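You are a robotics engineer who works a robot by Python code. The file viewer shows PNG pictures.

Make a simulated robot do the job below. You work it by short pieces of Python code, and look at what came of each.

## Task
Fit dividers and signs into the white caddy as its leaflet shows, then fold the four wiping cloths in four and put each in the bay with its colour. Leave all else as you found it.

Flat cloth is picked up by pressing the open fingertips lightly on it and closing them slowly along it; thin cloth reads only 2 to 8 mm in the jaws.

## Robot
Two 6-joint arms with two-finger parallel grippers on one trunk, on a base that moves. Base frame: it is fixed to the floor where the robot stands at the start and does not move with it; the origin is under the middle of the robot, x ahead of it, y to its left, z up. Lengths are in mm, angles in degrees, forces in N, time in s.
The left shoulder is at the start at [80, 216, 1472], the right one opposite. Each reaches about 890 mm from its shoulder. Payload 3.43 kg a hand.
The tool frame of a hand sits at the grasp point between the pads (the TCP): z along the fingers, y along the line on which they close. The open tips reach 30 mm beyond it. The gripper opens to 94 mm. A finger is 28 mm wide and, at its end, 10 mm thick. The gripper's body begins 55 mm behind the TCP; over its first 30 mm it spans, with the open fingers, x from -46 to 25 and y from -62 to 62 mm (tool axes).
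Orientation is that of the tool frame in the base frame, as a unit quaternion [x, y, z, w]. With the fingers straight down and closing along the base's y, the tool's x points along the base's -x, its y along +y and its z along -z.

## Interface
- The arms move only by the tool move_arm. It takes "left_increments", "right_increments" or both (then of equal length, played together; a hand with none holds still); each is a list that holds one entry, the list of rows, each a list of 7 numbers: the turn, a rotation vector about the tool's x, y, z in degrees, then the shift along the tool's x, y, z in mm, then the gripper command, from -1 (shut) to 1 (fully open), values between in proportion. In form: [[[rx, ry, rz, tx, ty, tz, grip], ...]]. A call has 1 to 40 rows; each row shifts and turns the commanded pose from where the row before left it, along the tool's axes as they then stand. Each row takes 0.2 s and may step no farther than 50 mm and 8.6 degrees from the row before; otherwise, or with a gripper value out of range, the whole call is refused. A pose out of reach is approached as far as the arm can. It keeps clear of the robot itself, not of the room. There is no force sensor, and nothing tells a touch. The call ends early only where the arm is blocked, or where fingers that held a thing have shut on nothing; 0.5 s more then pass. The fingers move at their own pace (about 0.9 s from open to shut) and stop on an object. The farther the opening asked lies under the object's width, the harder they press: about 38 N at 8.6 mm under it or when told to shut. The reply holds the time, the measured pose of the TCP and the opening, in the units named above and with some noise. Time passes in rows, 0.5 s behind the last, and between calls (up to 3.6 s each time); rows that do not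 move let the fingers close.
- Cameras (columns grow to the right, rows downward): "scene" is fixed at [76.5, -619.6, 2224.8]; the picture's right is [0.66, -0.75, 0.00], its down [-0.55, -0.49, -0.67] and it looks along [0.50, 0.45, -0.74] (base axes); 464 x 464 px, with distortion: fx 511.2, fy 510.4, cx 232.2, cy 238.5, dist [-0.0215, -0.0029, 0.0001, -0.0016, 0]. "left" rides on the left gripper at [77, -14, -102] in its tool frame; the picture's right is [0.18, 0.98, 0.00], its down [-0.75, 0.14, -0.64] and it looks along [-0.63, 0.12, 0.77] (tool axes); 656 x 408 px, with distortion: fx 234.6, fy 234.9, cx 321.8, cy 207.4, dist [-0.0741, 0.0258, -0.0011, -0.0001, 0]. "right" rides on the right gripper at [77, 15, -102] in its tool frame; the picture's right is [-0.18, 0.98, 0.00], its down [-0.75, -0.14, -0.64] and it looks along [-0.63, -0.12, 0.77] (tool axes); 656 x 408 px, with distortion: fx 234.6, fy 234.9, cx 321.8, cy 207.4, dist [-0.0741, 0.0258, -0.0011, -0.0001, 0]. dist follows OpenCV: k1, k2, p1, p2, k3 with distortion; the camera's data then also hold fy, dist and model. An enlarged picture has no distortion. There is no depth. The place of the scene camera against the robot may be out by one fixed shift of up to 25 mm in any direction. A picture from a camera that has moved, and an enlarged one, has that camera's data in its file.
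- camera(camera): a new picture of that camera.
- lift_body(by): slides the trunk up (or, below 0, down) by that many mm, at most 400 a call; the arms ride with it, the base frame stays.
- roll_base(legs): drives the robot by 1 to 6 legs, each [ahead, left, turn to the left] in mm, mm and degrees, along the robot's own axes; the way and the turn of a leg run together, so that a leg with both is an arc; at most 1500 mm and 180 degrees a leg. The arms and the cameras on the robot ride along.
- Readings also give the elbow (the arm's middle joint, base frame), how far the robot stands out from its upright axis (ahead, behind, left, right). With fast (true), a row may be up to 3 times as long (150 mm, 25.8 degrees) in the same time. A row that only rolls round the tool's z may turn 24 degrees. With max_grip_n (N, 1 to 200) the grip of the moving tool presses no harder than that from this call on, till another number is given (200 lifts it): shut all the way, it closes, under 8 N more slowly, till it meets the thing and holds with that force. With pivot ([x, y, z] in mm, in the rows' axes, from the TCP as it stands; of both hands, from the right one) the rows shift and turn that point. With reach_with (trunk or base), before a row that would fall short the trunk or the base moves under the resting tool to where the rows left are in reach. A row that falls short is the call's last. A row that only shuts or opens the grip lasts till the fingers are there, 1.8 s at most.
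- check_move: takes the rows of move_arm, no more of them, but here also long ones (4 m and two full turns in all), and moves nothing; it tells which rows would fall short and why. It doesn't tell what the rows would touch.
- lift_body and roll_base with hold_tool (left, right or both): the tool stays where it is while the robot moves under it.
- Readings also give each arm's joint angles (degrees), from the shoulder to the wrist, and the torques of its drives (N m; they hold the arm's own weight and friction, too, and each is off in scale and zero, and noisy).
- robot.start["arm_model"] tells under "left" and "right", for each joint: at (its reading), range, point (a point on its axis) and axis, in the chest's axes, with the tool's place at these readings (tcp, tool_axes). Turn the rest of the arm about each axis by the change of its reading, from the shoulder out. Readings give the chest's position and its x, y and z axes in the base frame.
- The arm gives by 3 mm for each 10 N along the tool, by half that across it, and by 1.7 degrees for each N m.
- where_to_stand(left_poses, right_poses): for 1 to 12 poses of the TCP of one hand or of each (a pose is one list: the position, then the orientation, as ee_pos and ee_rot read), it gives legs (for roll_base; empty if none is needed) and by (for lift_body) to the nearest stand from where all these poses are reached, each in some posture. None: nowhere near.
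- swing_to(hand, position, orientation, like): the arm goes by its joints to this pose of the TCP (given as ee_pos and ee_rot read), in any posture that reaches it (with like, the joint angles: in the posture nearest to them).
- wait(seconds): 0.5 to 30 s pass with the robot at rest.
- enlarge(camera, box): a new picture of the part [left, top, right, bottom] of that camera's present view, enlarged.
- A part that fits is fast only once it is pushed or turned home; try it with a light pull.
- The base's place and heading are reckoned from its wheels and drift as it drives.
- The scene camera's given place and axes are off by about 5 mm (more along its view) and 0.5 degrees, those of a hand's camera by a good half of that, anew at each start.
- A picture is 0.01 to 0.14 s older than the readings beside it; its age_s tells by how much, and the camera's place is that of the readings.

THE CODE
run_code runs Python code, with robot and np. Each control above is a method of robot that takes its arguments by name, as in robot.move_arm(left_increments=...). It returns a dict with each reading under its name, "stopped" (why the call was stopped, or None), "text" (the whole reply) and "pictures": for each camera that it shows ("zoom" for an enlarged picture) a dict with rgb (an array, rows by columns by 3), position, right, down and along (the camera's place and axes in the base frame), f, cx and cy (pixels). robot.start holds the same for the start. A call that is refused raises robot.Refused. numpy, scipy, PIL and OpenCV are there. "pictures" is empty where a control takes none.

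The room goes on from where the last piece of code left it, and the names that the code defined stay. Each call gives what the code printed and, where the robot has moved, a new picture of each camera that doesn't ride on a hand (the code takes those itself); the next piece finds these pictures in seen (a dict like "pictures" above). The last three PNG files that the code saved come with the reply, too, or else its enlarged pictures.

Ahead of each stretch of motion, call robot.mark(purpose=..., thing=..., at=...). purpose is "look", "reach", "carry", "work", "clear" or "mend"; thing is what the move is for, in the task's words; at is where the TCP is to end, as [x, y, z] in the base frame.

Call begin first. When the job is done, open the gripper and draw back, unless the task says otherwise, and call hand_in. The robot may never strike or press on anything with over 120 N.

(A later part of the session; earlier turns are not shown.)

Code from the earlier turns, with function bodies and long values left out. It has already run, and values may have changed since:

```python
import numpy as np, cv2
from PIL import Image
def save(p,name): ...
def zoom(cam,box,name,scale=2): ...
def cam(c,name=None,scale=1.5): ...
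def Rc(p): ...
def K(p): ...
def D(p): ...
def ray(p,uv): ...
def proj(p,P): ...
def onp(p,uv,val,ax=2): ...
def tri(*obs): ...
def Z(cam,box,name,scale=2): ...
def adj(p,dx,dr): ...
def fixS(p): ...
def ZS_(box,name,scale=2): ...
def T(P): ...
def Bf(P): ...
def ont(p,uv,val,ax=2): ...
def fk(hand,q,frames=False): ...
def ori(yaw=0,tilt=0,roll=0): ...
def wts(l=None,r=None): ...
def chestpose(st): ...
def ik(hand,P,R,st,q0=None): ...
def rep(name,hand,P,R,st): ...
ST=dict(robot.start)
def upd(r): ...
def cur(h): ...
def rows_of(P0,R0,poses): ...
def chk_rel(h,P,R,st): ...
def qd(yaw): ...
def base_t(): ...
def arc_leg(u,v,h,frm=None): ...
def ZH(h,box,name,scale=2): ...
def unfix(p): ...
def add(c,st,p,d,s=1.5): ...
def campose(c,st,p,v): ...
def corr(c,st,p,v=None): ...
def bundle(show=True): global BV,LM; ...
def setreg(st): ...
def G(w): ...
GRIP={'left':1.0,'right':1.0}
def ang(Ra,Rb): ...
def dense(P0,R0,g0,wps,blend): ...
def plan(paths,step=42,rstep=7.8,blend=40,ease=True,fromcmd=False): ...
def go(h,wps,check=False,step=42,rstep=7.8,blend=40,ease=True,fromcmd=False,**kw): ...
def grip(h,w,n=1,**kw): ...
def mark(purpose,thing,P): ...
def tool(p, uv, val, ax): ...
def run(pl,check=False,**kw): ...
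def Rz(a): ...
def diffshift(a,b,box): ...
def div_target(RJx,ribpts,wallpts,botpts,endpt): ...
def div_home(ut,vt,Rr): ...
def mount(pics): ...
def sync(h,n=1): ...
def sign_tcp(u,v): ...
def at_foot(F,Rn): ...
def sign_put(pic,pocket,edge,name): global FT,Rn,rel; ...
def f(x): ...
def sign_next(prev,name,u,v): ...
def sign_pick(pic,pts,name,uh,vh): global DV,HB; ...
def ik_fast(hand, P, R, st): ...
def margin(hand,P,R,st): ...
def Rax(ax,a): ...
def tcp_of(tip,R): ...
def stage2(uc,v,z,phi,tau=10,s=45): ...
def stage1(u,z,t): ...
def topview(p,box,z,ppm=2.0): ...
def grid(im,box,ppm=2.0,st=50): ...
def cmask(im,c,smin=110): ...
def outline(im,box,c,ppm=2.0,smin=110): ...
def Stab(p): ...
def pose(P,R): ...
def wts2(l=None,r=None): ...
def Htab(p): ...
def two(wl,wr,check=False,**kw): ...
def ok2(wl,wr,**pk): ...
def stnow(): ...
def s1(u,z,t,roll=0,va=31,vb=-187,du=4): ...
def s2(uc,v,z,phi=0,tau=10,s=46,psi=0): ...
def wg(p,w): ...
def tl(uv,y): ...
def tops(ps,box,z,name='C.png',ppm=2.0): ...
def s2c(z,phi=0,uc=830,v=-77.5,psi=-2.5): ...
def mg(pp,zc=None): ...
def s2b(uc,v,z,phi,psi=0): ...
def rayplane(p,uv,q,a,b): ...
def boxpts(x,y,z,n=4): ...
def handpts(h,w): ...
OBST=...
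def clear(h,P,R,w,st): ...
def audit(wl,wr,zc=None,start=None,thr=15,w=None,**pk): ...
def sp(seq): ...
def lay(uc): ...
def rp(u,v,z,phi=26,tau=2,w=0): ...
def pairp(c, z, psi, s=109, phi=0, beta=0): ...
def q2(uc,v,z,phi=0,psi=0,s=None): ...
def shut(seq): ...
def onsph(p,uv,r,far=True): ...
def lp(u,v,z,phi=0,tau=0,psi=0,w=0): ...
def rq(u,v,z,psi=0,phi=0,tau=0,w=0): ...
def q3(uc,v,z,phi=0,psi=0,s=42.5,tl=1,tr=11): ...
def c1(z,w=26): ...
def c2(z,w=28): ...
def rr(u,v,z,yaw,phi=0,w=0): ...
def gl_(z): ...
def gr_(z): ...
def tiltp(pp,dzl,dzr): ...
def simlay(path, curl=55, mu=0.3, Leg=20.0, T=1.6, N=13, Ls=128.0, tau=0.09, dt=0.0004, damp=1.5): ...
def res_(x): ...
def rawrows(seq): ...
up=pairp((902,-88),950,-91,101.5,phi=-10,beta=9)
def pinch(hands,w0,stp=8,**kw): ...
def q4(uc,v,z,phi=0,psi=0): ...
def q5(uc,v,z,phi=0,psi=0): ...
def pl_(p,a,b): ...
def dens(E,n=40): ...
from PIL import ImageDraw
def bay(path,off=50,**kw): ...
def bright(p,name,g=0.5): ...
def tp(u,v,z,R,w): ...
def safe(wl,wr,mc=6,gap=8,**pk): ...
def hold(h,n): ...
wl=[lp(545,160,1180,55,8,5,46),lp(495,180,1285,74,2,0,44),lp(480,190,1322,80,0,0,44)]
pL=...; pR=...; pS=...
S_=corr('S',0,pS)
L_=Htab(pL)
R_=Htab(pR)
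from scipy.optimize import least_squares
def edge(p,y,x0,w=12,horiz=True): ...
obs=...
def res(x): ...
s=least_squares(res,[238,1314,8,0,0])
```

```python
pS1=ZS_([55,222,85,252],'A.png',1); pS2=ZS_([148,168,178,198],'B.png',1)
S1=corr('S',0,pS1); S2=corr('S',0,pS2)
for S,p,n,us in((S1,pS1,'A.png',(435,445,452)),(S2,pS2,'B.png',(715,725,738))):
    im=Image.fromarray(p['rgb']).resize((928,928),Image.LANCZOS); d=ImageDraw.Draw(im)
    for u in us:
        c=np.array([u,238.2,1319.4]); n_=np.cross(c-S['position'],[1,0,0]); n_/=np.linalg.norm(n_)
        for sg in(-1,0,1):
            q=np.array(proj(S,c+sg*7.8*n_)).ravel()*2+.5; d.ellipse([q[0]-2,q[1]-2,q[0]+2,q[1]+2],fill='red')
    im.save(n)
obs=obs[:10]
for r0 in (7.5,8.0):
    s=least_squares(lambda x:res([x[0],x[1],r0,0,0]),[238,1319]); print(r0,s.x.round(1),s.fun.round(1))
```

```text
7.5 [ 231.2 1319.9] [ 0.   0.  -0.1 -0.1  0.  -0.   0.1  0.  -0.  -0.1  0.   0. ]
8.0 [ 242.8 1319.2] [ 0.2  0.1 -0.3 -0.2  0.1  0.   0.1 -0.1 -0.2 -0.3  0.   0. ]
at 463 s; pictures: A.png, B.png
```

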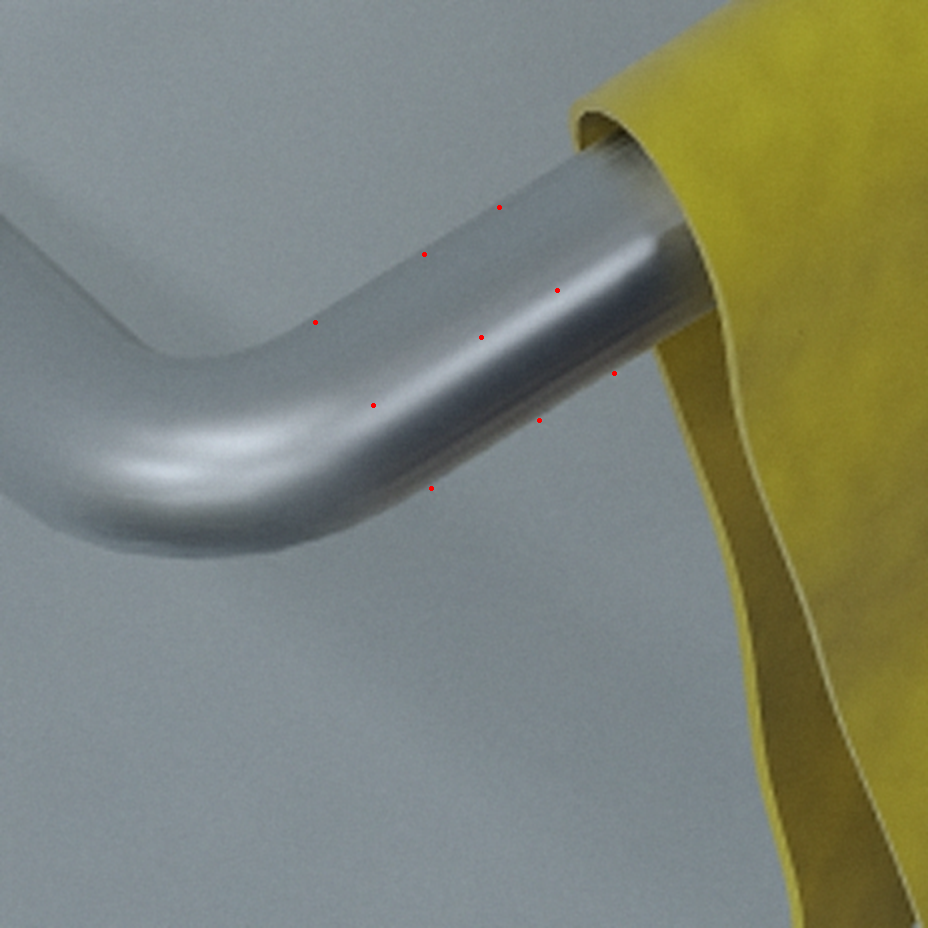

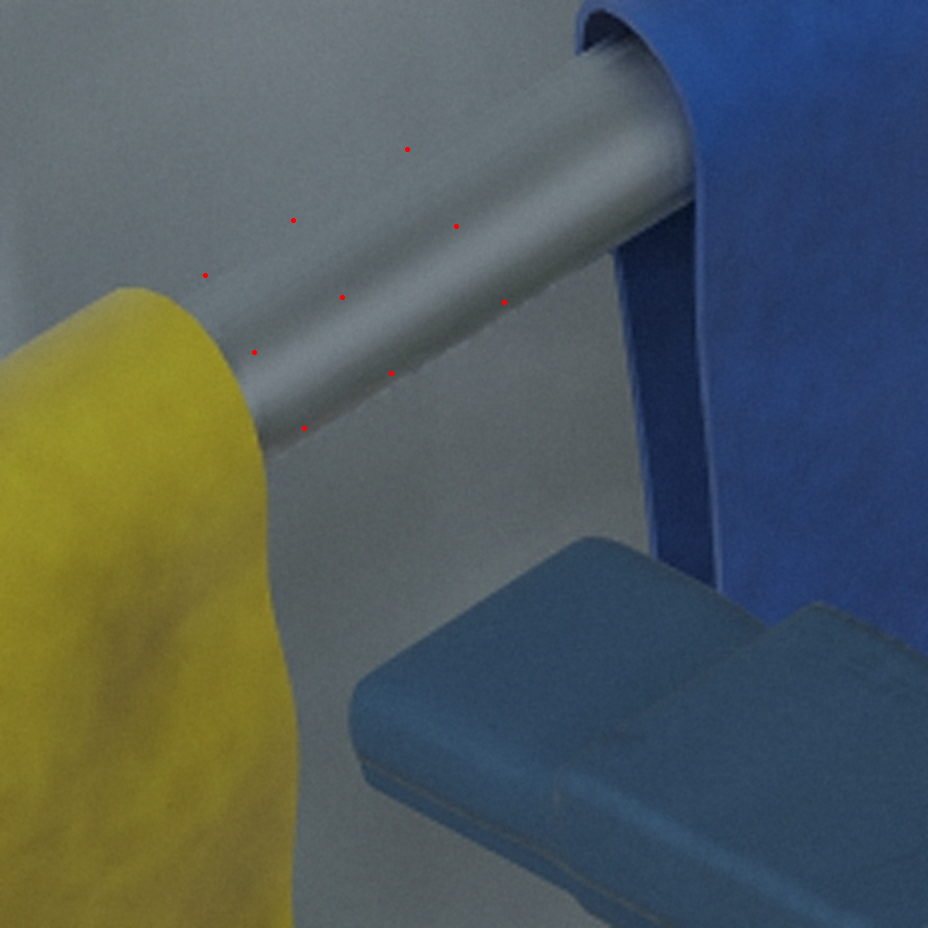

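```python
RC=np.array([237.8,1319.3])
def railp(h,u,phi,b,w,tau=0):
    v=RC[0]+b*np.sin(np.radians(phi)); z=RC[1]-b*np.cos(np.radians(phi))
    return lp(u,v,z,phi,tau,0,w) if h=='left' else rq(u,v,z,0,phi,tau,w)
OBST['rail']=(410,1042,230,246,1311,1327); OBST['railL']=(408,426,230,330,1310,1328); OBST['railR']=(1026,1044,230,330,1310,1328)
SKIP=('rail','ycloth')
wl=[railp('left',479,98,-22,44),railp('left',479,100,9,44)]; wr=[railp('right',688,64,-26,44),railp('right',688,62,9,44)]
if safe(wl,wr,step=20,blend=15):
    mark('reach','yellow cloth',wl[-1][0])
    two(wl,wr,step=20,blend=15)
    pL=ZH('left',[230,100,430,225],'B.png',1.6); pR=ZH('right',[220,100,420,225],'C.png',1.6); pS=ZS_([45,150,185,290],'A.png',2)
```

```text
joint margin 2 hand gap 112 {('left', 'ycloth'): (-16, 1.5), ('right', 'ycloth'): (-15, 2.0), ('left', 'rail'): (12, 1.9), ('right', 'rail'): (11, 1.6)}
6 every row is in reach
t=464.3 left n=6 at [ 479.27  217.07 1315.79] err [ 0.27 -0.05  0.14] rot [-0.35  0.17  0.02] w 44.0 chest 1446.6
t=464.3 right n=6 at [ 687.42  219.62 1329.09] err [-0.58  0.36 -0.07] rot [ 0.01  0.04 -0.17] w 45.1 chest 1446.6
at 466 s; pictures: scene, B.png, C.png, A.png
```

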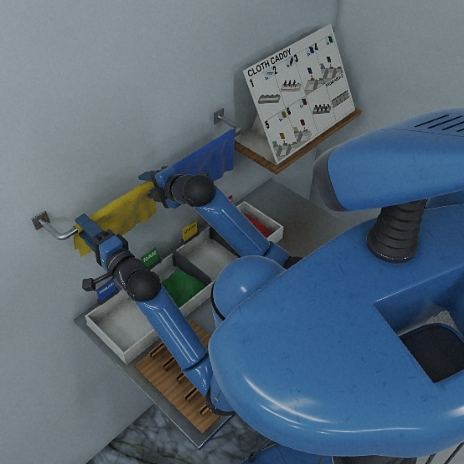

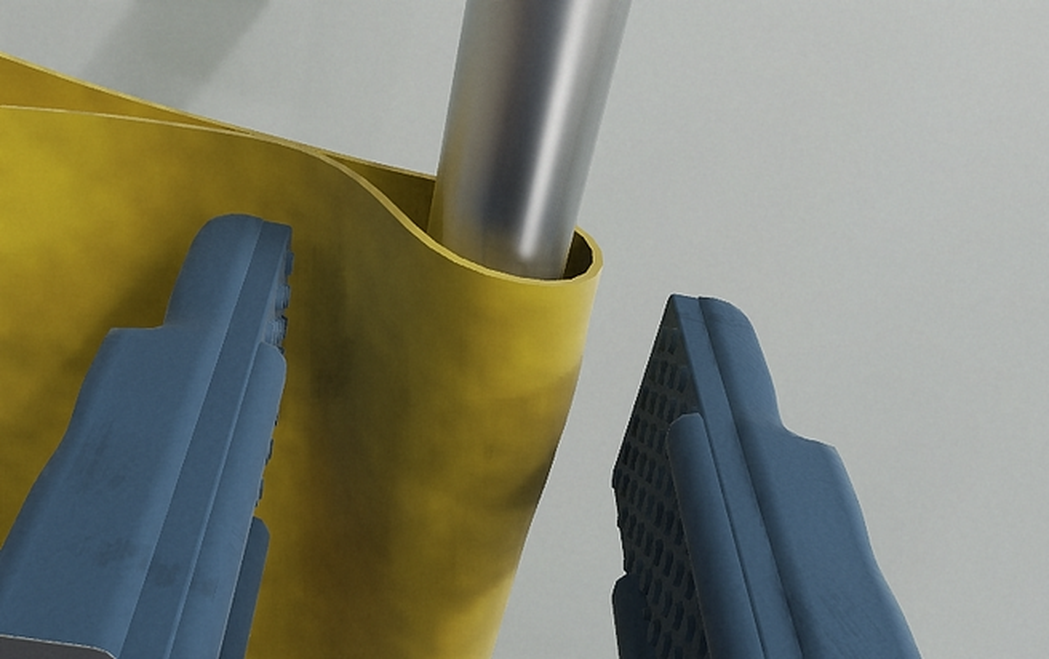

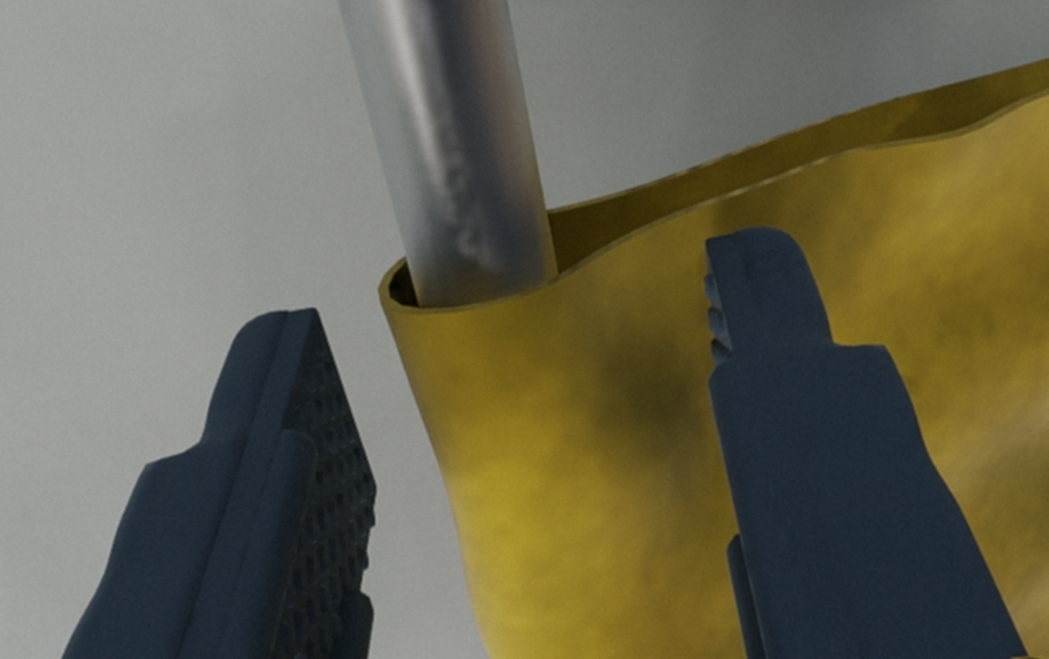

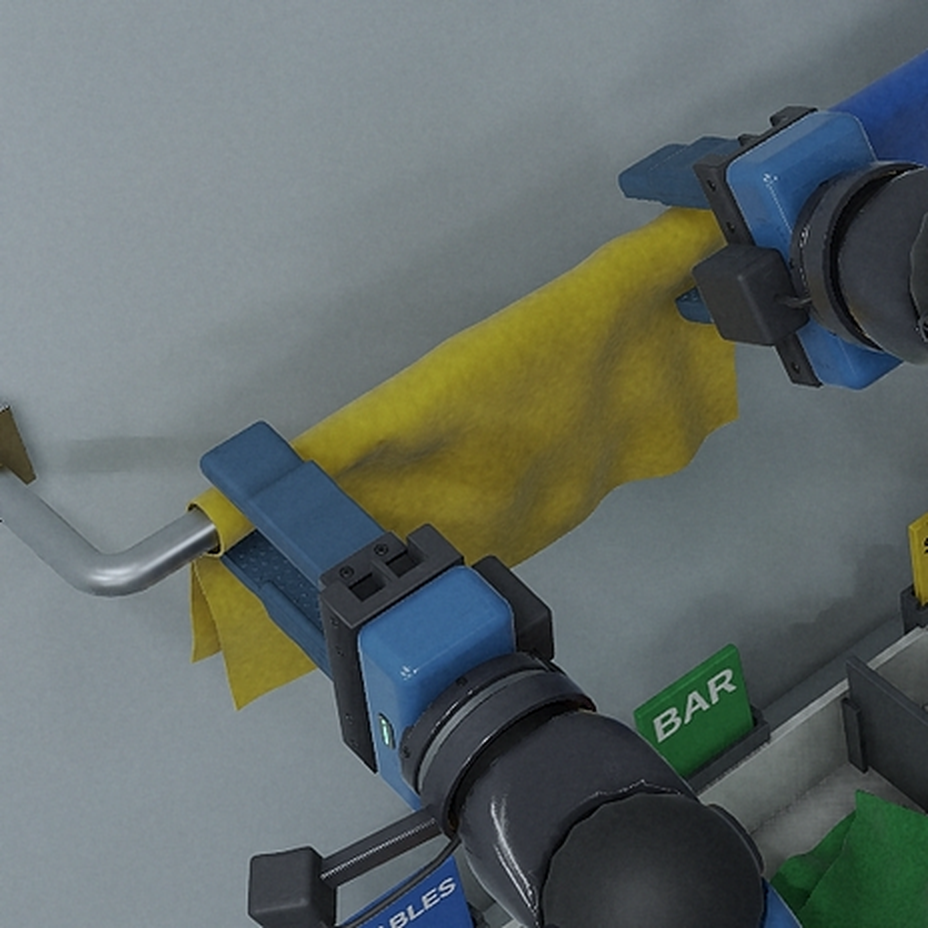

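```python
L2_=Htab(pL); R2_=Htab(pR); old=list(obs)
oL=[(L2_,edge(pL,y,x,9)) for y,x in((40,460),(130,444),(40,621),(180,588))]; oR=[(R2_,edge(pR,y,x,9)) for y,x in((40,350),(200,391),(40,516),(170,541))]
for nm,o in(('L',old[:4]+oL),('R',old[4:10]+oR)):
    obs=o; s=least_squares(lambda x:res([x[0],x[1],x[2],0,0]),[238,1319,7.7]); print(nm,s.x.round(2),s.fun.round(1))
```

```text
L [ 237.9 1319.3    7.8] [-0. -0. -0. -0.  0.  0.  0.  0.  0.  0.]
R [ 239.1 1319.5    7.8] [-0.  -0.1  0.   0.  -0.  -0.1  0.   0.1  0.1 -0.   0.   0. ]
at 466 s; pictures: none, as the robot has not moved
```

```python
grip(['left','right'],14)
pL=ZH('left',[250,110,410,210],'A.png',1.6)
w_=(ST['left_width'],ST['right_width'])
if min(w_)>14.5:
    mark('work','yellow cloth',railp('left',479,100,-10,0)[0])
    rows=[[0,0,0,0,0,-dz,G(w)] for dz,w in((3,14),(4,14),(4,14),(3,14),(2,14),(2,0),(1,0),(0,0))]
    r=upd(robot.move_arm(left_increments=[rows],right_increments=[rows])); GRIP['left']=GRIP['right']=-1.
    print(r['stopped'],ST['clock'],ST['left_width'],ST['right_width'],cur('left')[0],cur('right')[0],railp('left',479,100,-10,0)[0],railp('right',688,62,-10,0)[0])
    pL=ZH('left',[230,100,430,225],'B.png',1.6); pR=ZH('right',[220,100,420,225],'C.png',1.6)
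```

```text
t=467.1 left w 18.5 [ 479.4  217.  1316.2] None
t=467.1 right w 18.9 [ 687.7  219.5 1330.2] None
None 469.3 2.6 2.6 [ 478.7  197.1 1312.8] [ 687.2  200.9 1339.8] [ 479.   198.4 1312.4] [ 688.   202.5 1338.1]
at 470 s; pictures: scene, A.png, B.png, C.png
```

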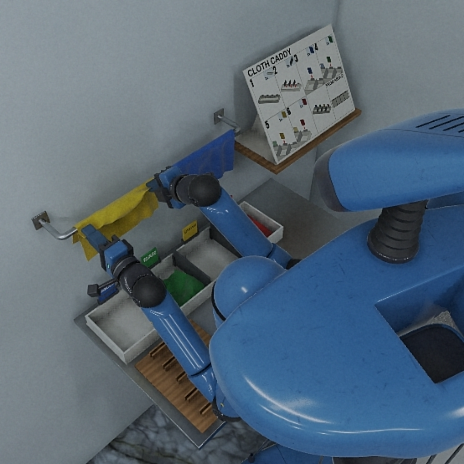

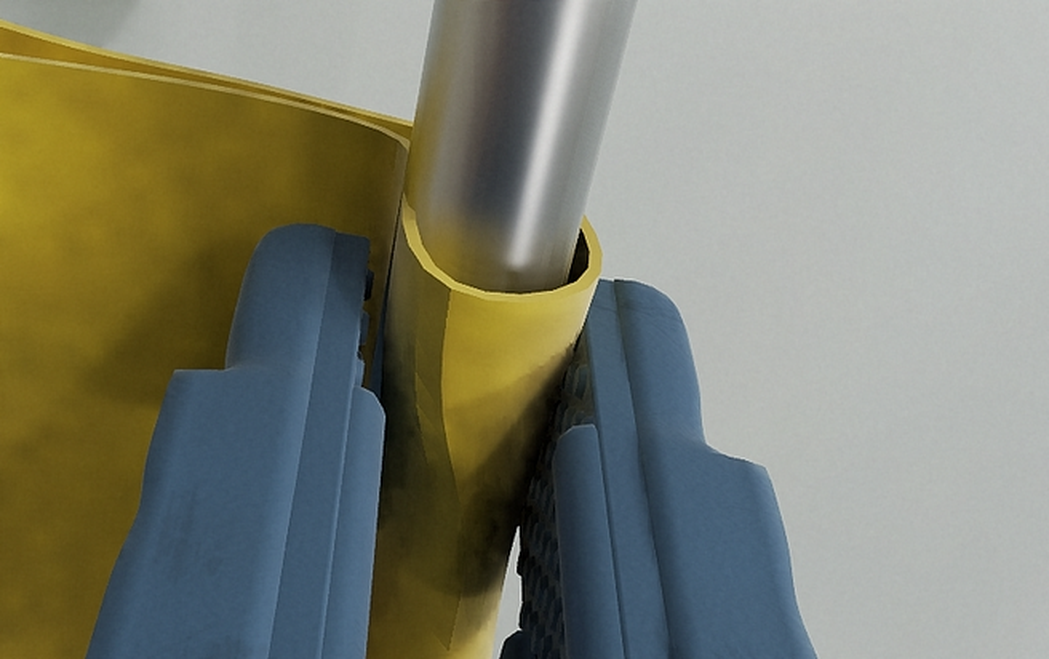

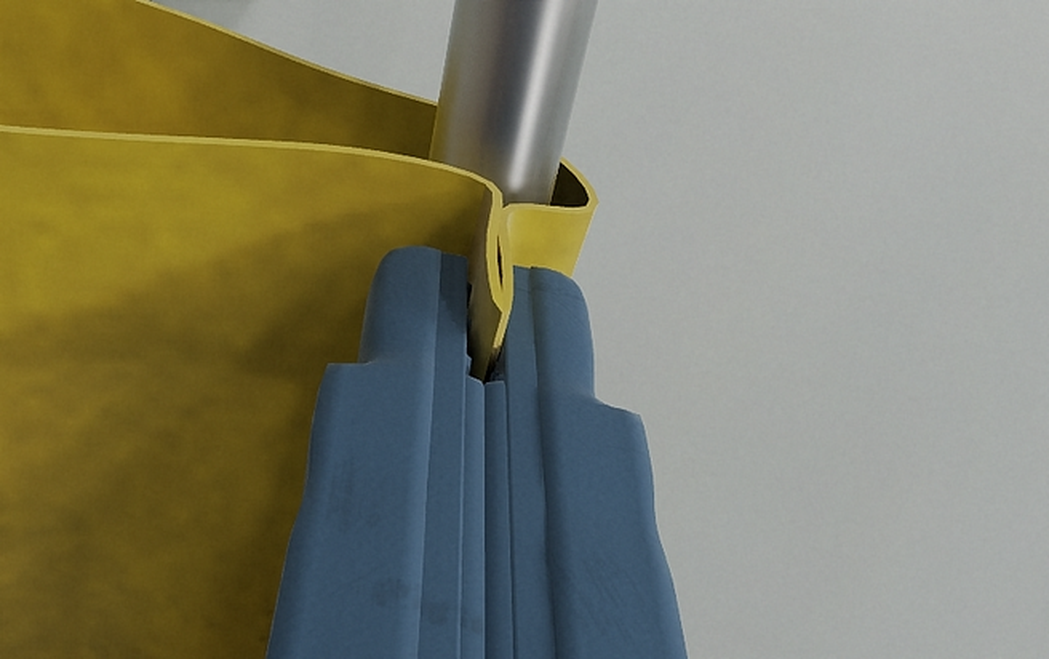

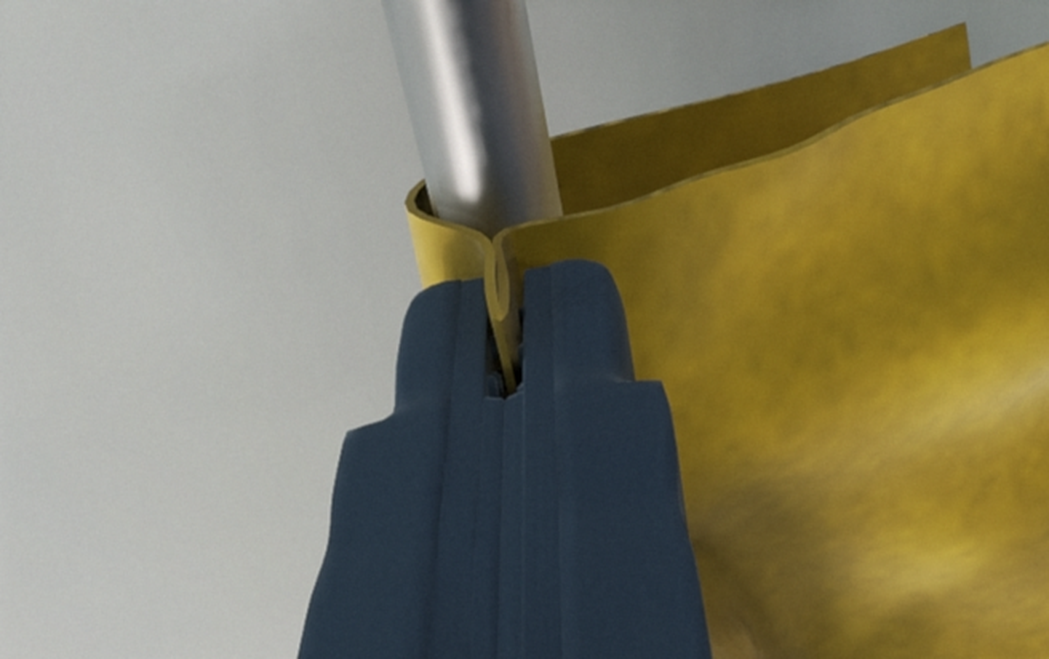

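```python
sY=104.5
def shiftz(p,dz): return (p[0]+[0,0,dz],p[1])
start=(shiftz(cur('left'),45),shiftz(cur('right'),45))
OBST.pop('ycloth',None)
for name,seq in {'a':[pairp((610,150),1405,-3,sY,72),pairp((650,80),1370,-15,sY,64),pairp((700,-5),1240,-48,sY,38,10),pairp((735,-84),1060,-91,sY,0,14)],
                 'b':[pairp((620,150),1400,-3,sY,72),pairp((680,85),1350,-20,sY,62),pairp((740,10),1220,-55,sY,30,22),pairp((745,-84),1060,-91,sY,0,14)]}.items():
    print(name); audit(*shut(seq),zc=1492,start=start)
    st=(*base_t(),1492); print([(round(margin('left',*a,st)),round(margin('right',*b,st))) for a,b in seq])
```

```text
a
joint margin -13 hand gap 17 {}
[(-5, 32), (-10, 16), (0, -8), (1, 0)]
b
joint margin -8 hand gap 20 {}
[(-5, 31), (-6, 14), (6, -1), (1, 0)]
at 470 s; pictures: none, as the robot has not moved
```

```python
print([j['range'] for j in robot.start['arm_model']['left']['joints']] if 'joints' in robot.start['arm_model']['left'] else robot.start['arm_model']['left'])
import itertools
for zc in (1446.6,1500):
  st=(*base_t(),zc)
  def mg(p): return min(margin('left',*p[0],st),margin('right',*p[1],st))
  for lab,cs,zs,psis in(('1',[(u,150) for u in(620,650,680)],(1350,1380),(0,-10,-20)),('2',[(u,v) for u in(680,720,760) for v in(70,100)],(1290,1330),(-15,-25,-35)),('3',[(u,v) for u in(720,760,800) for v in(0,30)],(1160,1200),(-50,-60,-70))):
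    o=[]
    for c,z,psi,ph,be in itertools.product(cs,zs,psis,(15,30,45,60,75),(0,15,30)):
        o.append((round(mg(pairp(c,z,psi,sY,ph,be)),1),c,z,psi,ph,be))
    o.sort(reverse=True); print(zc,lab,o[:4])
```

```text
{'at': [-8.24, 1.75, 0.0, 112.13, -0.13, -113.76, 8.14], 'range': [[-107.0, 107.0], [-66.0, 124.0], [0.0, 0.0], [2.0, 147.0], [-164.0, 164.0], [-115.0, 115.0], [-172.0, 172.0]], 'point': [[79.7, 215.7, 102.1], [79.8, 215.7, 0.2], [83.1, 215.2, -108.5], [127.4, 208.8, -360.9], [234.2, 193.3, -353.6], [429.6, 165.0, -266.1], [429.8, 165.1, -336.1]], 'axis': [[-0.0002, 0.0, 1.0], [-0.1433, -0.9897, 0.0], [0.0, 0.0, 0.0], [-0.1433, -0.9897, 0.0], [-0.9048, 0.131, -0.4051], [-0.1424, -0.9898, -0.002], [-0.0027, -0.0017, 1.0]], 'slides': [False, False, False, False, False, False, False], 'tcp': [430.1, 165.3, -471.1], 'tool_axes': [[-1.0, 0.0008, -0.0027], [0.0008, 1.0, 0.0017], [0.0027, 0.0017, -1.0]]}
1446.6 1 [(np.float64(9.5), (620, 150), 1350, -20, 75, 30), (np.float64(9.2), (680, 150), 1350, -20, 75, 30), (np.float64(9.1), (650, 150), 1350, -20, 75, 30), (np.float64(7.0), (620, 150), 1380, -20, 75, 30)]
1446.6 2 [(np.float64(14.5), (760, 100), 1290, -35, 75, 30), (np.float64(13.6), (720, 100), 1290, -35, 75, 30), (np.float64(13.6), (680, 100), 1290, -35, 75, 30), (np.float64(11.8), (760, 100), 1290, -25, 75, 30)]
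1446.6 3 [(np.float64(21.5), (800, 30), 1160, -50, 75, 15), (np.float64(19.5), (800, 30), 1160, -60, 60, 30), (np.float64(19.0), (760, 30), 1160, -50, 75, 15), (np.float64(18.1), (800, 30), 1160, -50, 60, 30)]
1500 1 [(np.float64(15.0), (620, 150), 1350, -20, 75, 30), (np.float64(14.7), (680, 150), 1350, -20, 75, 30), (np.float64(14.6), (650, 150), 1350, -20, 75, 30), (np.float64(12.0), (680, 150), 1350, -10, 75, 30)]
1500 2 [(np.float64(18.8), (760, 100), 1290, -25, 75, 30), (np.float64(18.5), (760, 100), 1290, -35, 75, 30), (np.float64(17.9), (760, 100), 1290, -15, 75, 30), (np.float64(17.4), (720, 100), 1290, -25, 75, 30)]
1500 3 [(np.float64(23.6), (800, 30), 1160, -50, 75, 0), (np.float64(22.3), (800, 30), 1200, -50, 75, 15), (np.float64(22.2), (800, 0), 1160, -50, 60, 30), (np.float64(21.8), (800, 30), 1160, -60, 45, 30)]
at 470 s; pictures: none, as the robot has not moved
```

```python
SKIP=()
seq=[pairp((598,140),1385,-8,sY,84,10),pairp((690,80),1310,-27,sY,70,20),pairp((775,10),1175,-58,sY,42,20),pairp((745,-84),1060,-91,sY,0,14)]
st=(*base_t(),1496); print([(round(margin('left',*a,st)),round(margin('right',*b,st))) for a,b in seq])
audit(*shut(seq),zc=1496,start=(shiftz(cur('left'),50),shiftz(cur('right'),50)))
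mark('carry','yellow cloth',seq[-1][0][0])
r=upd(robot.lift_body(by=50)); print(r['stopped'],ST['chest position'],ST['left_width'],ST['right_width'])
if safe(*shut(seq)):
    two(*shut(seq))
    pL=ZH('left',[130,20,480,260],'B.png',1.6); pR=ZH('right',[180,20,530,260],'C.png',1.6)
```

```text
[(-1, 34), (3, 24), (14, 9), (2, 1)]
joint margin -3 hand gap 21 {}
None [642.5, -496.2, 1497.0] 2.6 2.6
joint margin -3 hand gap 21 {}
21 right hand would fall short: row 8, 9, 10, 11 (row 8: the arm would meet the robot's body; short by 13.0 mm and 2.0 degrees; another posture of the arm reaches the last pose; with reach_with the robot looks for a place from which the rows are in reach)
NOT SAFE
at 472 s; pictures: scene
```

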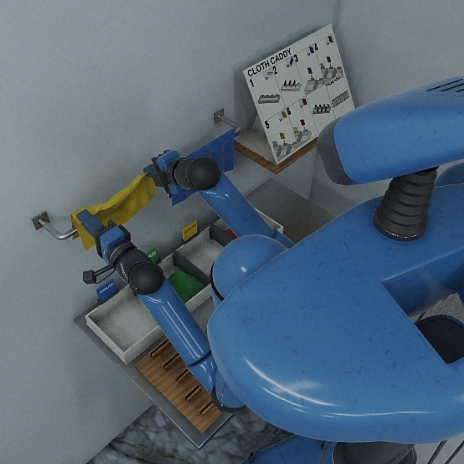

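```python
def pair2(c,z,psi,s,pl,pr,beta=0): return pairp(c,z,psi,s,pl,beta)[0],pairp(c,z,psi,s,pr,beta)[1]
cands={'a':[pair2((605,145),1395,-6,sY,92,72,6),pair2((715,105),1310,-20,sY,78,58,12),pair2((800,20),1175,-55,sY,45,35,16),pairp((748,-84),1060,-91,sY,0,14)],
'b':[pair2((605,145),1395,-6,sY,92,70,6),pair2((740,100),1300,-22,sY,72,52,12),pair2((810,10),1170,-58,sY,40,30,16),pairp((760,-84),1060,-91,sY,0,14)]}
for k,seq in cands.items():
    print(k,safe(*shut(seq)))
```

```text
joint margin -3 hand gap 22 {}
20 right hand would fall short: row 15, 16 (row 15: joint 5 at its end (1 is at the shoulder); short by 12.0 mm and 3.0 degrees; another posture of the arm reaches the last pose; with reach_with the robot looks for a place from which the rows are in reach)
NOT SAFE
a False
joint margin -4 hand gap 25 {}
20 right hand would fall short: row 15, 16 (row 15: joint 5 at its end (1 is at the shoulder); short by 24.0 mm and 6.0 degrees; another posture of the arm reaches the last pose; with reach_with the robot looks for a place from which the rows are in reach)
NOT SAFE
b False
at 472 s; pictures: scene
```

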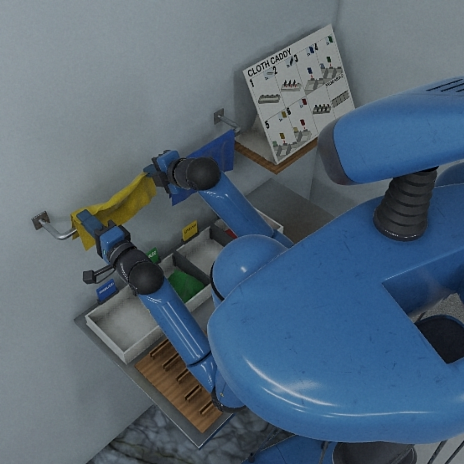

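```python
seq=[pair2((605,145),1395,-6,sY,92,72,6),pair2((715,105),1310,-20,sY,78,58,12),pair2((785,15),1170,-56,sY,44,44,19),pairp((755,-55),1090,-81,sY,16,19),pairp((738,-82),1052,-91,sY,0,15)]
if safe(*shut(seq)):
    two(*shut(seq))
    pL=ZH('left',[130,20,480,260],'B.png',1.6); pR=ZH('right',[180,20,530,260],'C.png',1.6)
```

```text
joint margin -3 hand gap 19 {}
20 right hand would fall short: row 16, 17 (row 16: joint 5 at its end (1 is at the shoulder); short by 12.0 mm and 4.0 degrees; another posture of the arm reaches the last pose; with reach_with the robot looks for a place from which the rows are in reach)
NOT SAFE
at 472 s; pictures: scene
```

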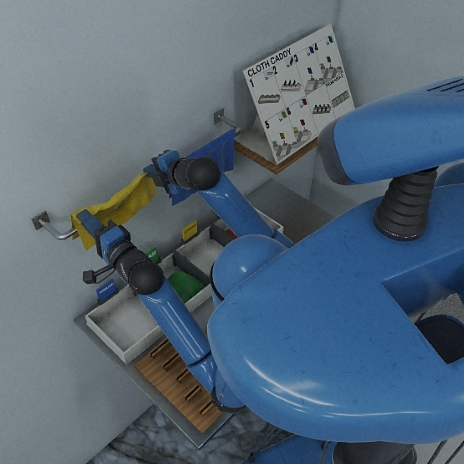

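```python
st=(*base_t(),1497)
for c,z,psi in(((785,15),1170,-56),((765,-45),1090,-78),((738,-82),1048,-91)):
    for j,h in enumerate(('left','right')):
        print(c,h)
        for be in (14,22,30): print('  beta',be,[(ph,round(margin(h,*pairp(c,z,psi,sY,ph,be)[j],st))) for ph in(-10,0,10,20,30,45)])
```

```text
(785, 15) left
  beta 14 [(-10, -17), (0, -11), (10, -4), (20, 5), (30, 16), (45, 16)]
  beta 22 [(-10, -12), (0, -5), (10, 3), (20, 14), (30, 15), (45, 15)]
  beta 30 [(-10, -6), (0, 2), (10, 12), (20, 16), (30, 14), (45, 16)]
(785, 15) right
  beta 14 [(-10, -20), (0, -17), (10, -12), (20, -5), (30, 1), (45, 9)]
  beta 22 [(-10, -13), (0, -9), (10, -3), (20, 3), (30, 9), (45, 16)]
  beta 30 [(-10, -5), (0, 1), (10, 7), (20, 8), (30, 12), (45, 20)]
(765, -45) left
  beta 14 [(-10, -6), (0, -1), (10, 6), (20, 14), (30, 23), (45, 22)]
  beta 22 [(-10, -1), (0, 5), (10, 13), (20, 22), (30, 21), (45, 17)]
  beta 30 [(-10, 5), (0, 13), (10, 21), (20, 21), (30, 20), (45, 11)]
(765, -45) right
  beta 14 [(-10, -3), (0, -4), (10, -5), (20, -6), (30, -7), (45, -8)]
  beta 22 [(-10, 7), (0, 6), (10, 4), (20, 1), (30, -1), (45, -4)]
  beta 30 [(-10, 6), (0, 6), (10, 10), (20, 9), (30, 5), (45, 0)]
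(738, -82) left
  beta 14 [(-10, -1), (0, 4), (10, 10), (20, 17), (30, 19), (45, 8)]
  beta 22 [(-10, 5), (0, 11), (10, 18), (20, 24), (30, 16), (45, 2)]
  beta 30 [(-10, 11), (0, 18), (10, 24), (20, 22), (30, 15), (45, -3)]
(738, -82) right
  beta 14 [(-10, 10), (0, 4), (10, -2), (20, -7), (30, -12), (45, -16)]
  beta 22 [(-10, 10), (0, 12), (10, 5), (20, -2), (30, -7), (45, -13)]
  beta 30 [(-10, 9), (0, 12), (10, 12), (20, 4), (30, -3), (45, -10)]
at 472 s; pictures: none, as the robot has not moved
```

```python
seq=[pair2((605,145),1395,-6,sY,92,72,6),pair2((715,105),1310,-20,sY,78,58,12),pair2((785,15),1170,-56,sY,40,38,24),pair2((765,-45),1090,-78,sY,14,8,25),pairp((738,-82),1048,-91,sY,0,17)]
if safe(*shut(seq)):
    two(*shut(seq))
    pL=ZH('left',[130,20,480,260],'B.png',1.6); pR=ZH('right',[180,20,530,260],'C.png',1.6)
```

```text
joint margin 1 hand gap 20 {}
20 every row is in reach
t=476.3 left n=20 at [ 739.81   11.99 1077.79] err [-0.02 -1.73  1.1 ] rot [-0.01  0.34  0.3 ] w 2.6 chest 1497.0
t=476.3 right n=20 at [ 736.48 -194.87 1075.49] err [ 0.3   0.38 -1.2 ] rot [ 0.41 -0.18 -0.03] w 2.6 chest 1497.0
at 477 s; pictures: scene, B.png, C.png
```

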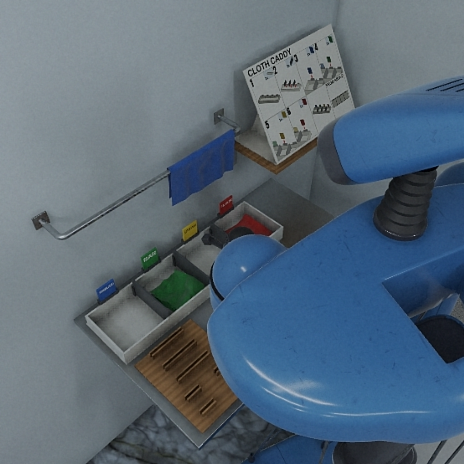

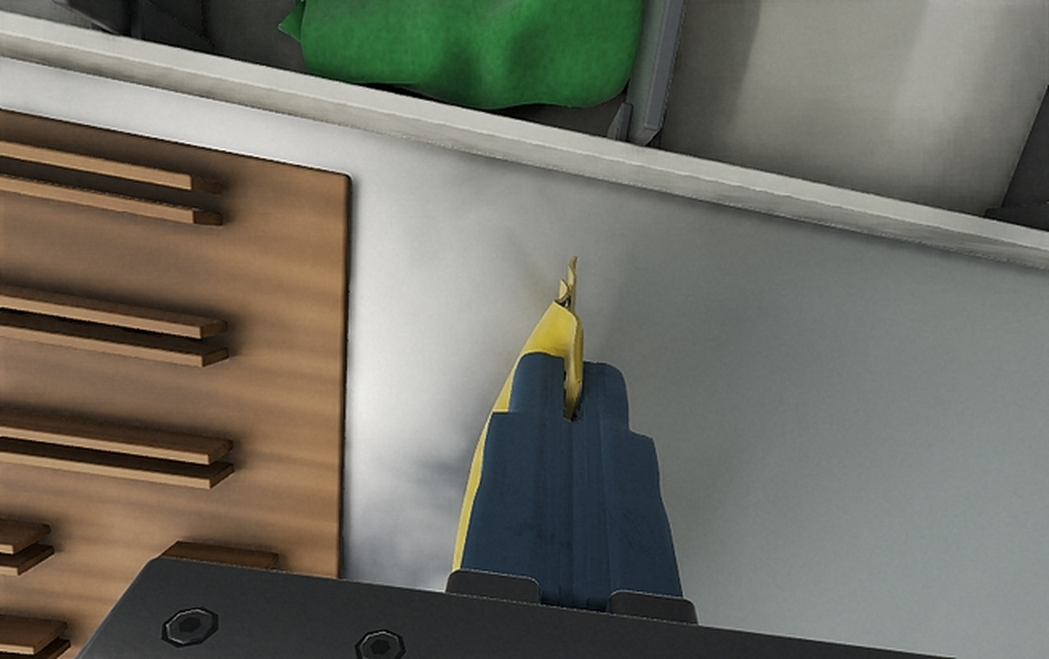

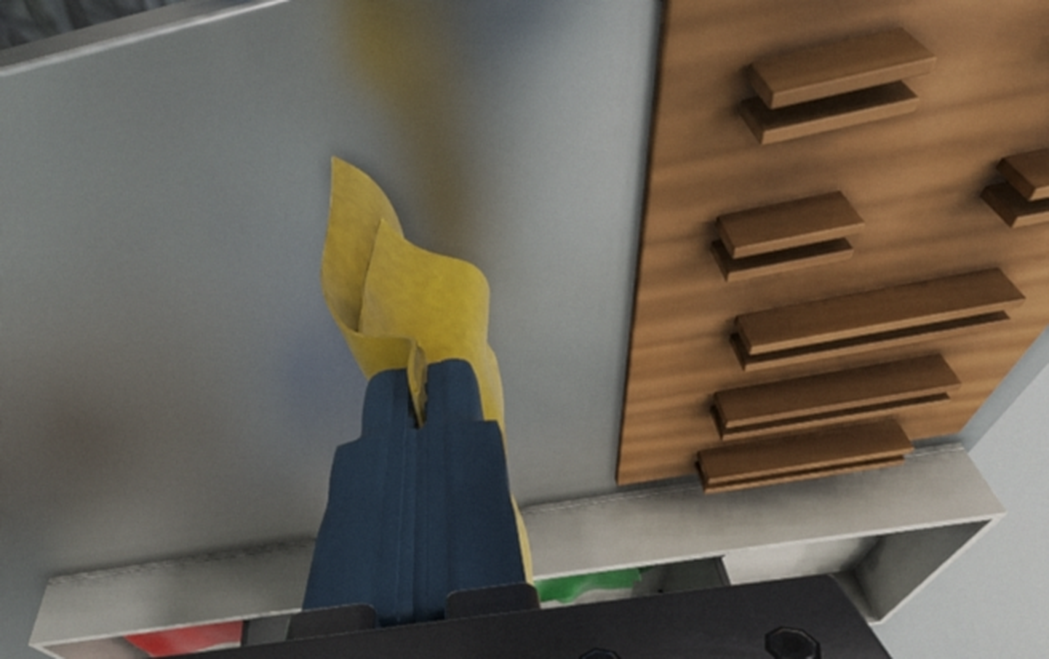

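```python
L_=Htab(pL); R_=Htab(pR)
A=cur('right')[0]+30*cur('right')[1][:,2]; print(A.round())
for r_ in (100,110,120): print(r_,onsph(R_,(333,156),r_).round(),onsph(R_,(381,219),r_-15).round())
A=cur('left')[0]+30*cur('left')[1][:,2]; print(A.round())
for r_ in (100,110,120): print(r_,onsph(L_,(576,257),r_).round(),onsph(L_,(563,280),r_-10).round())
sw=[pairp((850,-83),972,-91,sY,-8,13),pairp((885,-84),928,-91,sY,-15,9),pairp((893,-84),916,-91,sY,-17,8),pairp((897,-84),911,-91,sY,-18,8)]
audit(*shut(sw),blend=0); rr_=rawrows(sw); print(np.round(rr_['left_increments'][0],1)); print(robot.check_move(**rr_)['text'])
```

```text
[ 737. -186. 1047.]
100 [ 758. -206.  951.] [ 747. -189.  963.]
110 [ 760. -201.  940.] [ 748. -183.  953.]
120 [ 762. -196.  930.] [ 750. -178.  943.]
[ 740.   21. 1049.]
100 [742.  55. 955.] [738.  47. 963.]
110 [742.  55. 945.] [738.  47. 953.]
120 [743.  55. 934.] [739.  46. 942.]
joint margin -1 hand gap 19 {('left', 'table'): (5, 4.0), ('right', 'table'): (5, 4.0)}
[[  7.5  -4.    0.5 -18.2 117.   73.5  -1. ]
 [  6.9  -3.9   0.8  -8.2  44.4  37.6  -1. ]
 [  2.   -1.    0.3  -1.2  11.9   9.4  -1. ]
 [  1.   -0.   -0.   -0.6   5.8   3.6  -1. ]]
every row is in reach
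at 477 s; pictures: scene
```

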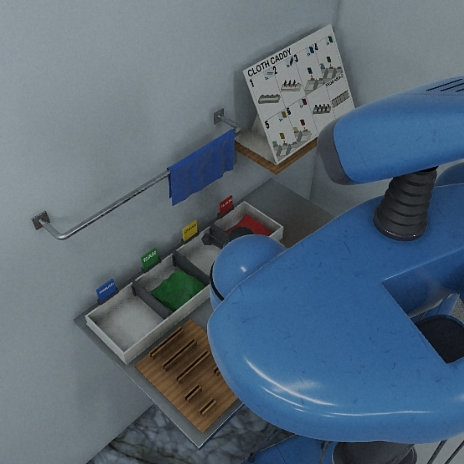

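```python
sw=[pairp((724,-83),1025,-91,sY,-3,15),pairp((838,-83),968,-91,sY,-10,12),pairp((880,-84),927,-91,sY,-16,9),pairp((890,-84),916,-91,sY,-17,8),pairp((897,-84),911,-91,sY,-18,8)]
r2=audit(*shut(sw),blend=0); rr_=rawrows(sw); t=robot.check_move(**rr_)['text']; print(t)
if 'would fall short' not in t:
    mark('work','yellow cloth',sw[-1][0][0])
    r=upd(robot.move_arm(**rr_,fast=True)); print(r['stopped'],ST['clock'],cur('left')[0],cur('right')[0],ST['left_width'],ST['right_width'])
    pL=ZH('left',[0,20,480,320],'B.png',1.6); pR=ZH('right',[176,20,656,320],'C.png',1.6)
```

```text
joint margin -1 hand gap 19 {('left', 'table'): (5, 5.0), ('right', 'table'): (5, 5.0)}
every row is in reach
None 478.8 [908.1  15.8 939.9] [ 904.7 -193.1  940.4] 2.6 2.6
at 479 s; pictures: scene, B.png, C.png
```

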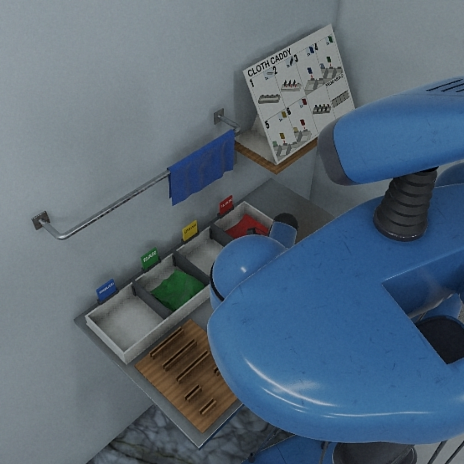

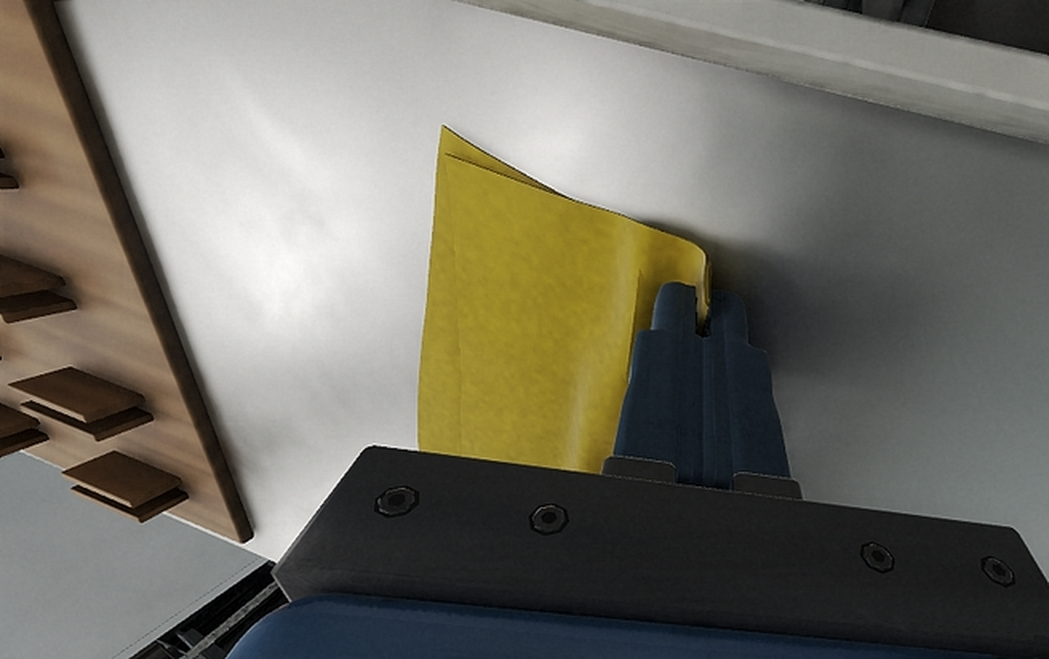

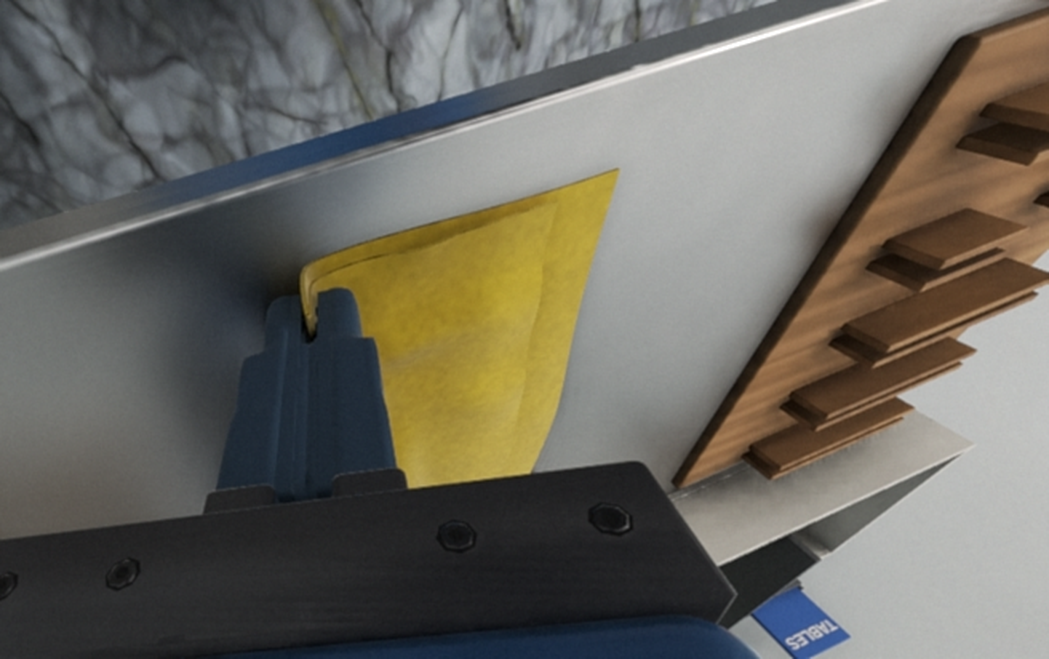

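```python
tops([pL,pR],(760,-230,940,70),902,'A.png',3.0)
L_=Htab(pL); R_=Htab(pR)
print([onp(L_,q,901).round() for q in((443,126),(446,154),(428,290),(419,445),(456,300),(461,440))])
print([onp(R_,q,901).round() for q in((618,169),(558,203),(575,340),(535,468),(535,330),(515,460))])
try: print(up)
except Exception as e: print(e)
```

```text
[array([804.,  56., 901.]), array([805.,  48., 901.]), array([793.,  -1., 901.]), array([781., -79., 901.]), array([805.,  -2., 901.]), array([804., -67., 901.])]
[array([ 784., -203.,  901.]), array([ 805., -199.,  901.]), array([ 782., -130.,  901.]), array([785., -37., 901.]), array([ 804., -145.,  901.]), array([800., -54., 901.])]
((array([909. ,   8.8, 979.2]), array([[ 0. ,  1. , -0.2],
       [ 1. ,  0. ,  0.2],
       [ 0.2, -0.2, -1. ]])), (array([ 905.4, -194.2,  979.2]), array([[-0. , -1. , -0.2],
       [-1. , -0. ,  0.2],
       [-0.2,  0.2, -1. ]])))
at 479 s; pictures: A.png
```

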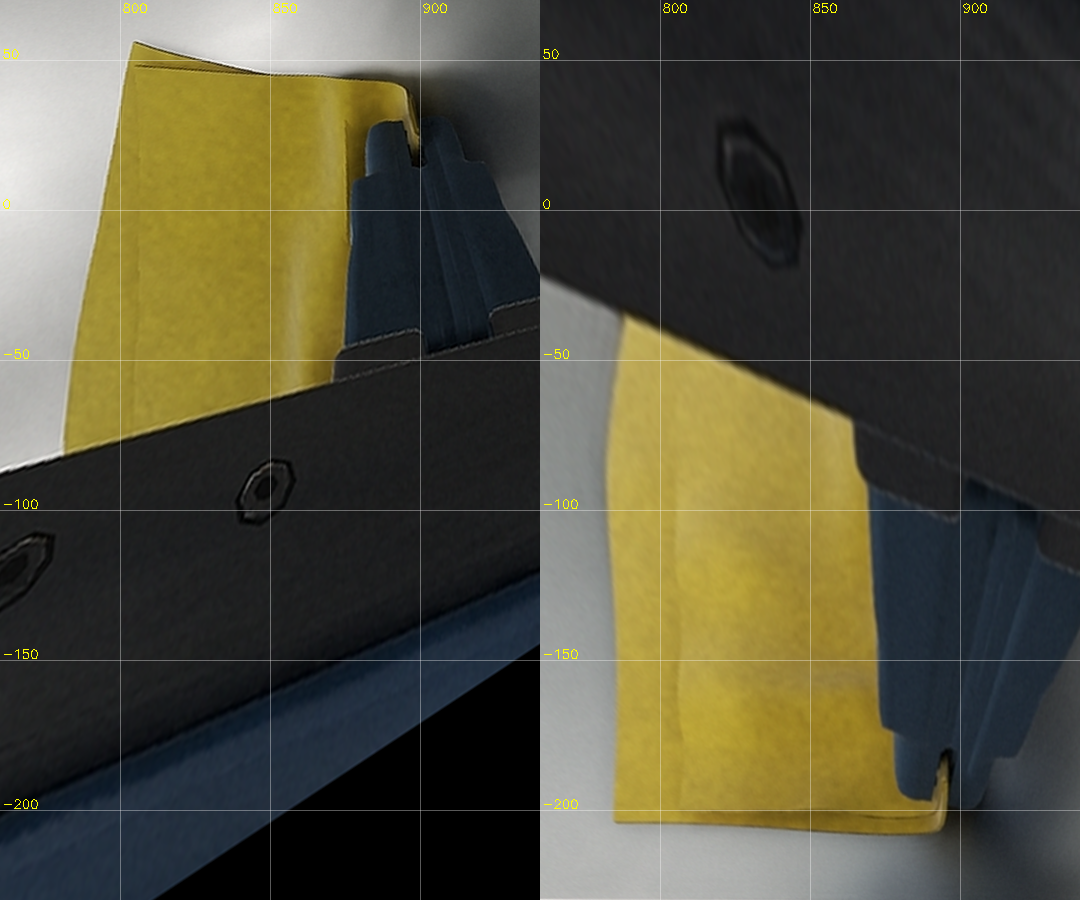

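```python
SKIP=('table',)
up=pairp((906,-85),948,-91,sY-3,-14,9); mid=s2(866,-78,990,0,6,90,-50); pre=s2(846,-77,965,0,5,64,-10)
wl=[wg(up[0],28),wg(mid[0],36),wg(pre[0],36)]; wr=[wg(up[1],28),wg(mid[1],36),wg(pre[1],36)]
if safe(wl,wr):
    mark('clear','yellow cloth',up[0][0])
    grip(['left','right'],26)
    mark('reach','yellow cloth',pre[0][0])
    two(wl,wr)
    pL=ZH('left',[60,40,620,330],'B.png',2); pR=ZH('right',[40,40,600,330],'C.png',2)
    tops([pL,pR],(760,-220,950,70),902,'A.png',3.0)
```

```text
joint margin 0 hand gap 52 {('left', 'table'): (6, 0.0), ('right', 'table'): (6, 0.0)}
13 every row is in reach
t=479.6 left w 25.5 [908.6  16.4 940.4] None
t=479.6 right w 25.5 [ 904.9 -192.7  938.9] None
t=482.6 left n=13 at [780.69 -66.47 994.39] err [ 0.29 -1.04 -0.49] rot [0.12 0.15 0.03] w 34.8 chest 1497.0
t=482.6 right n=13 at [911.12 -88.35 994.99] err [-0.48  0.22  0.11] rot [0.02 0.07 0.26] w 35.5 chest 1497.0
at 483 s; pictures: scene, B.png, C.png, A.png
```

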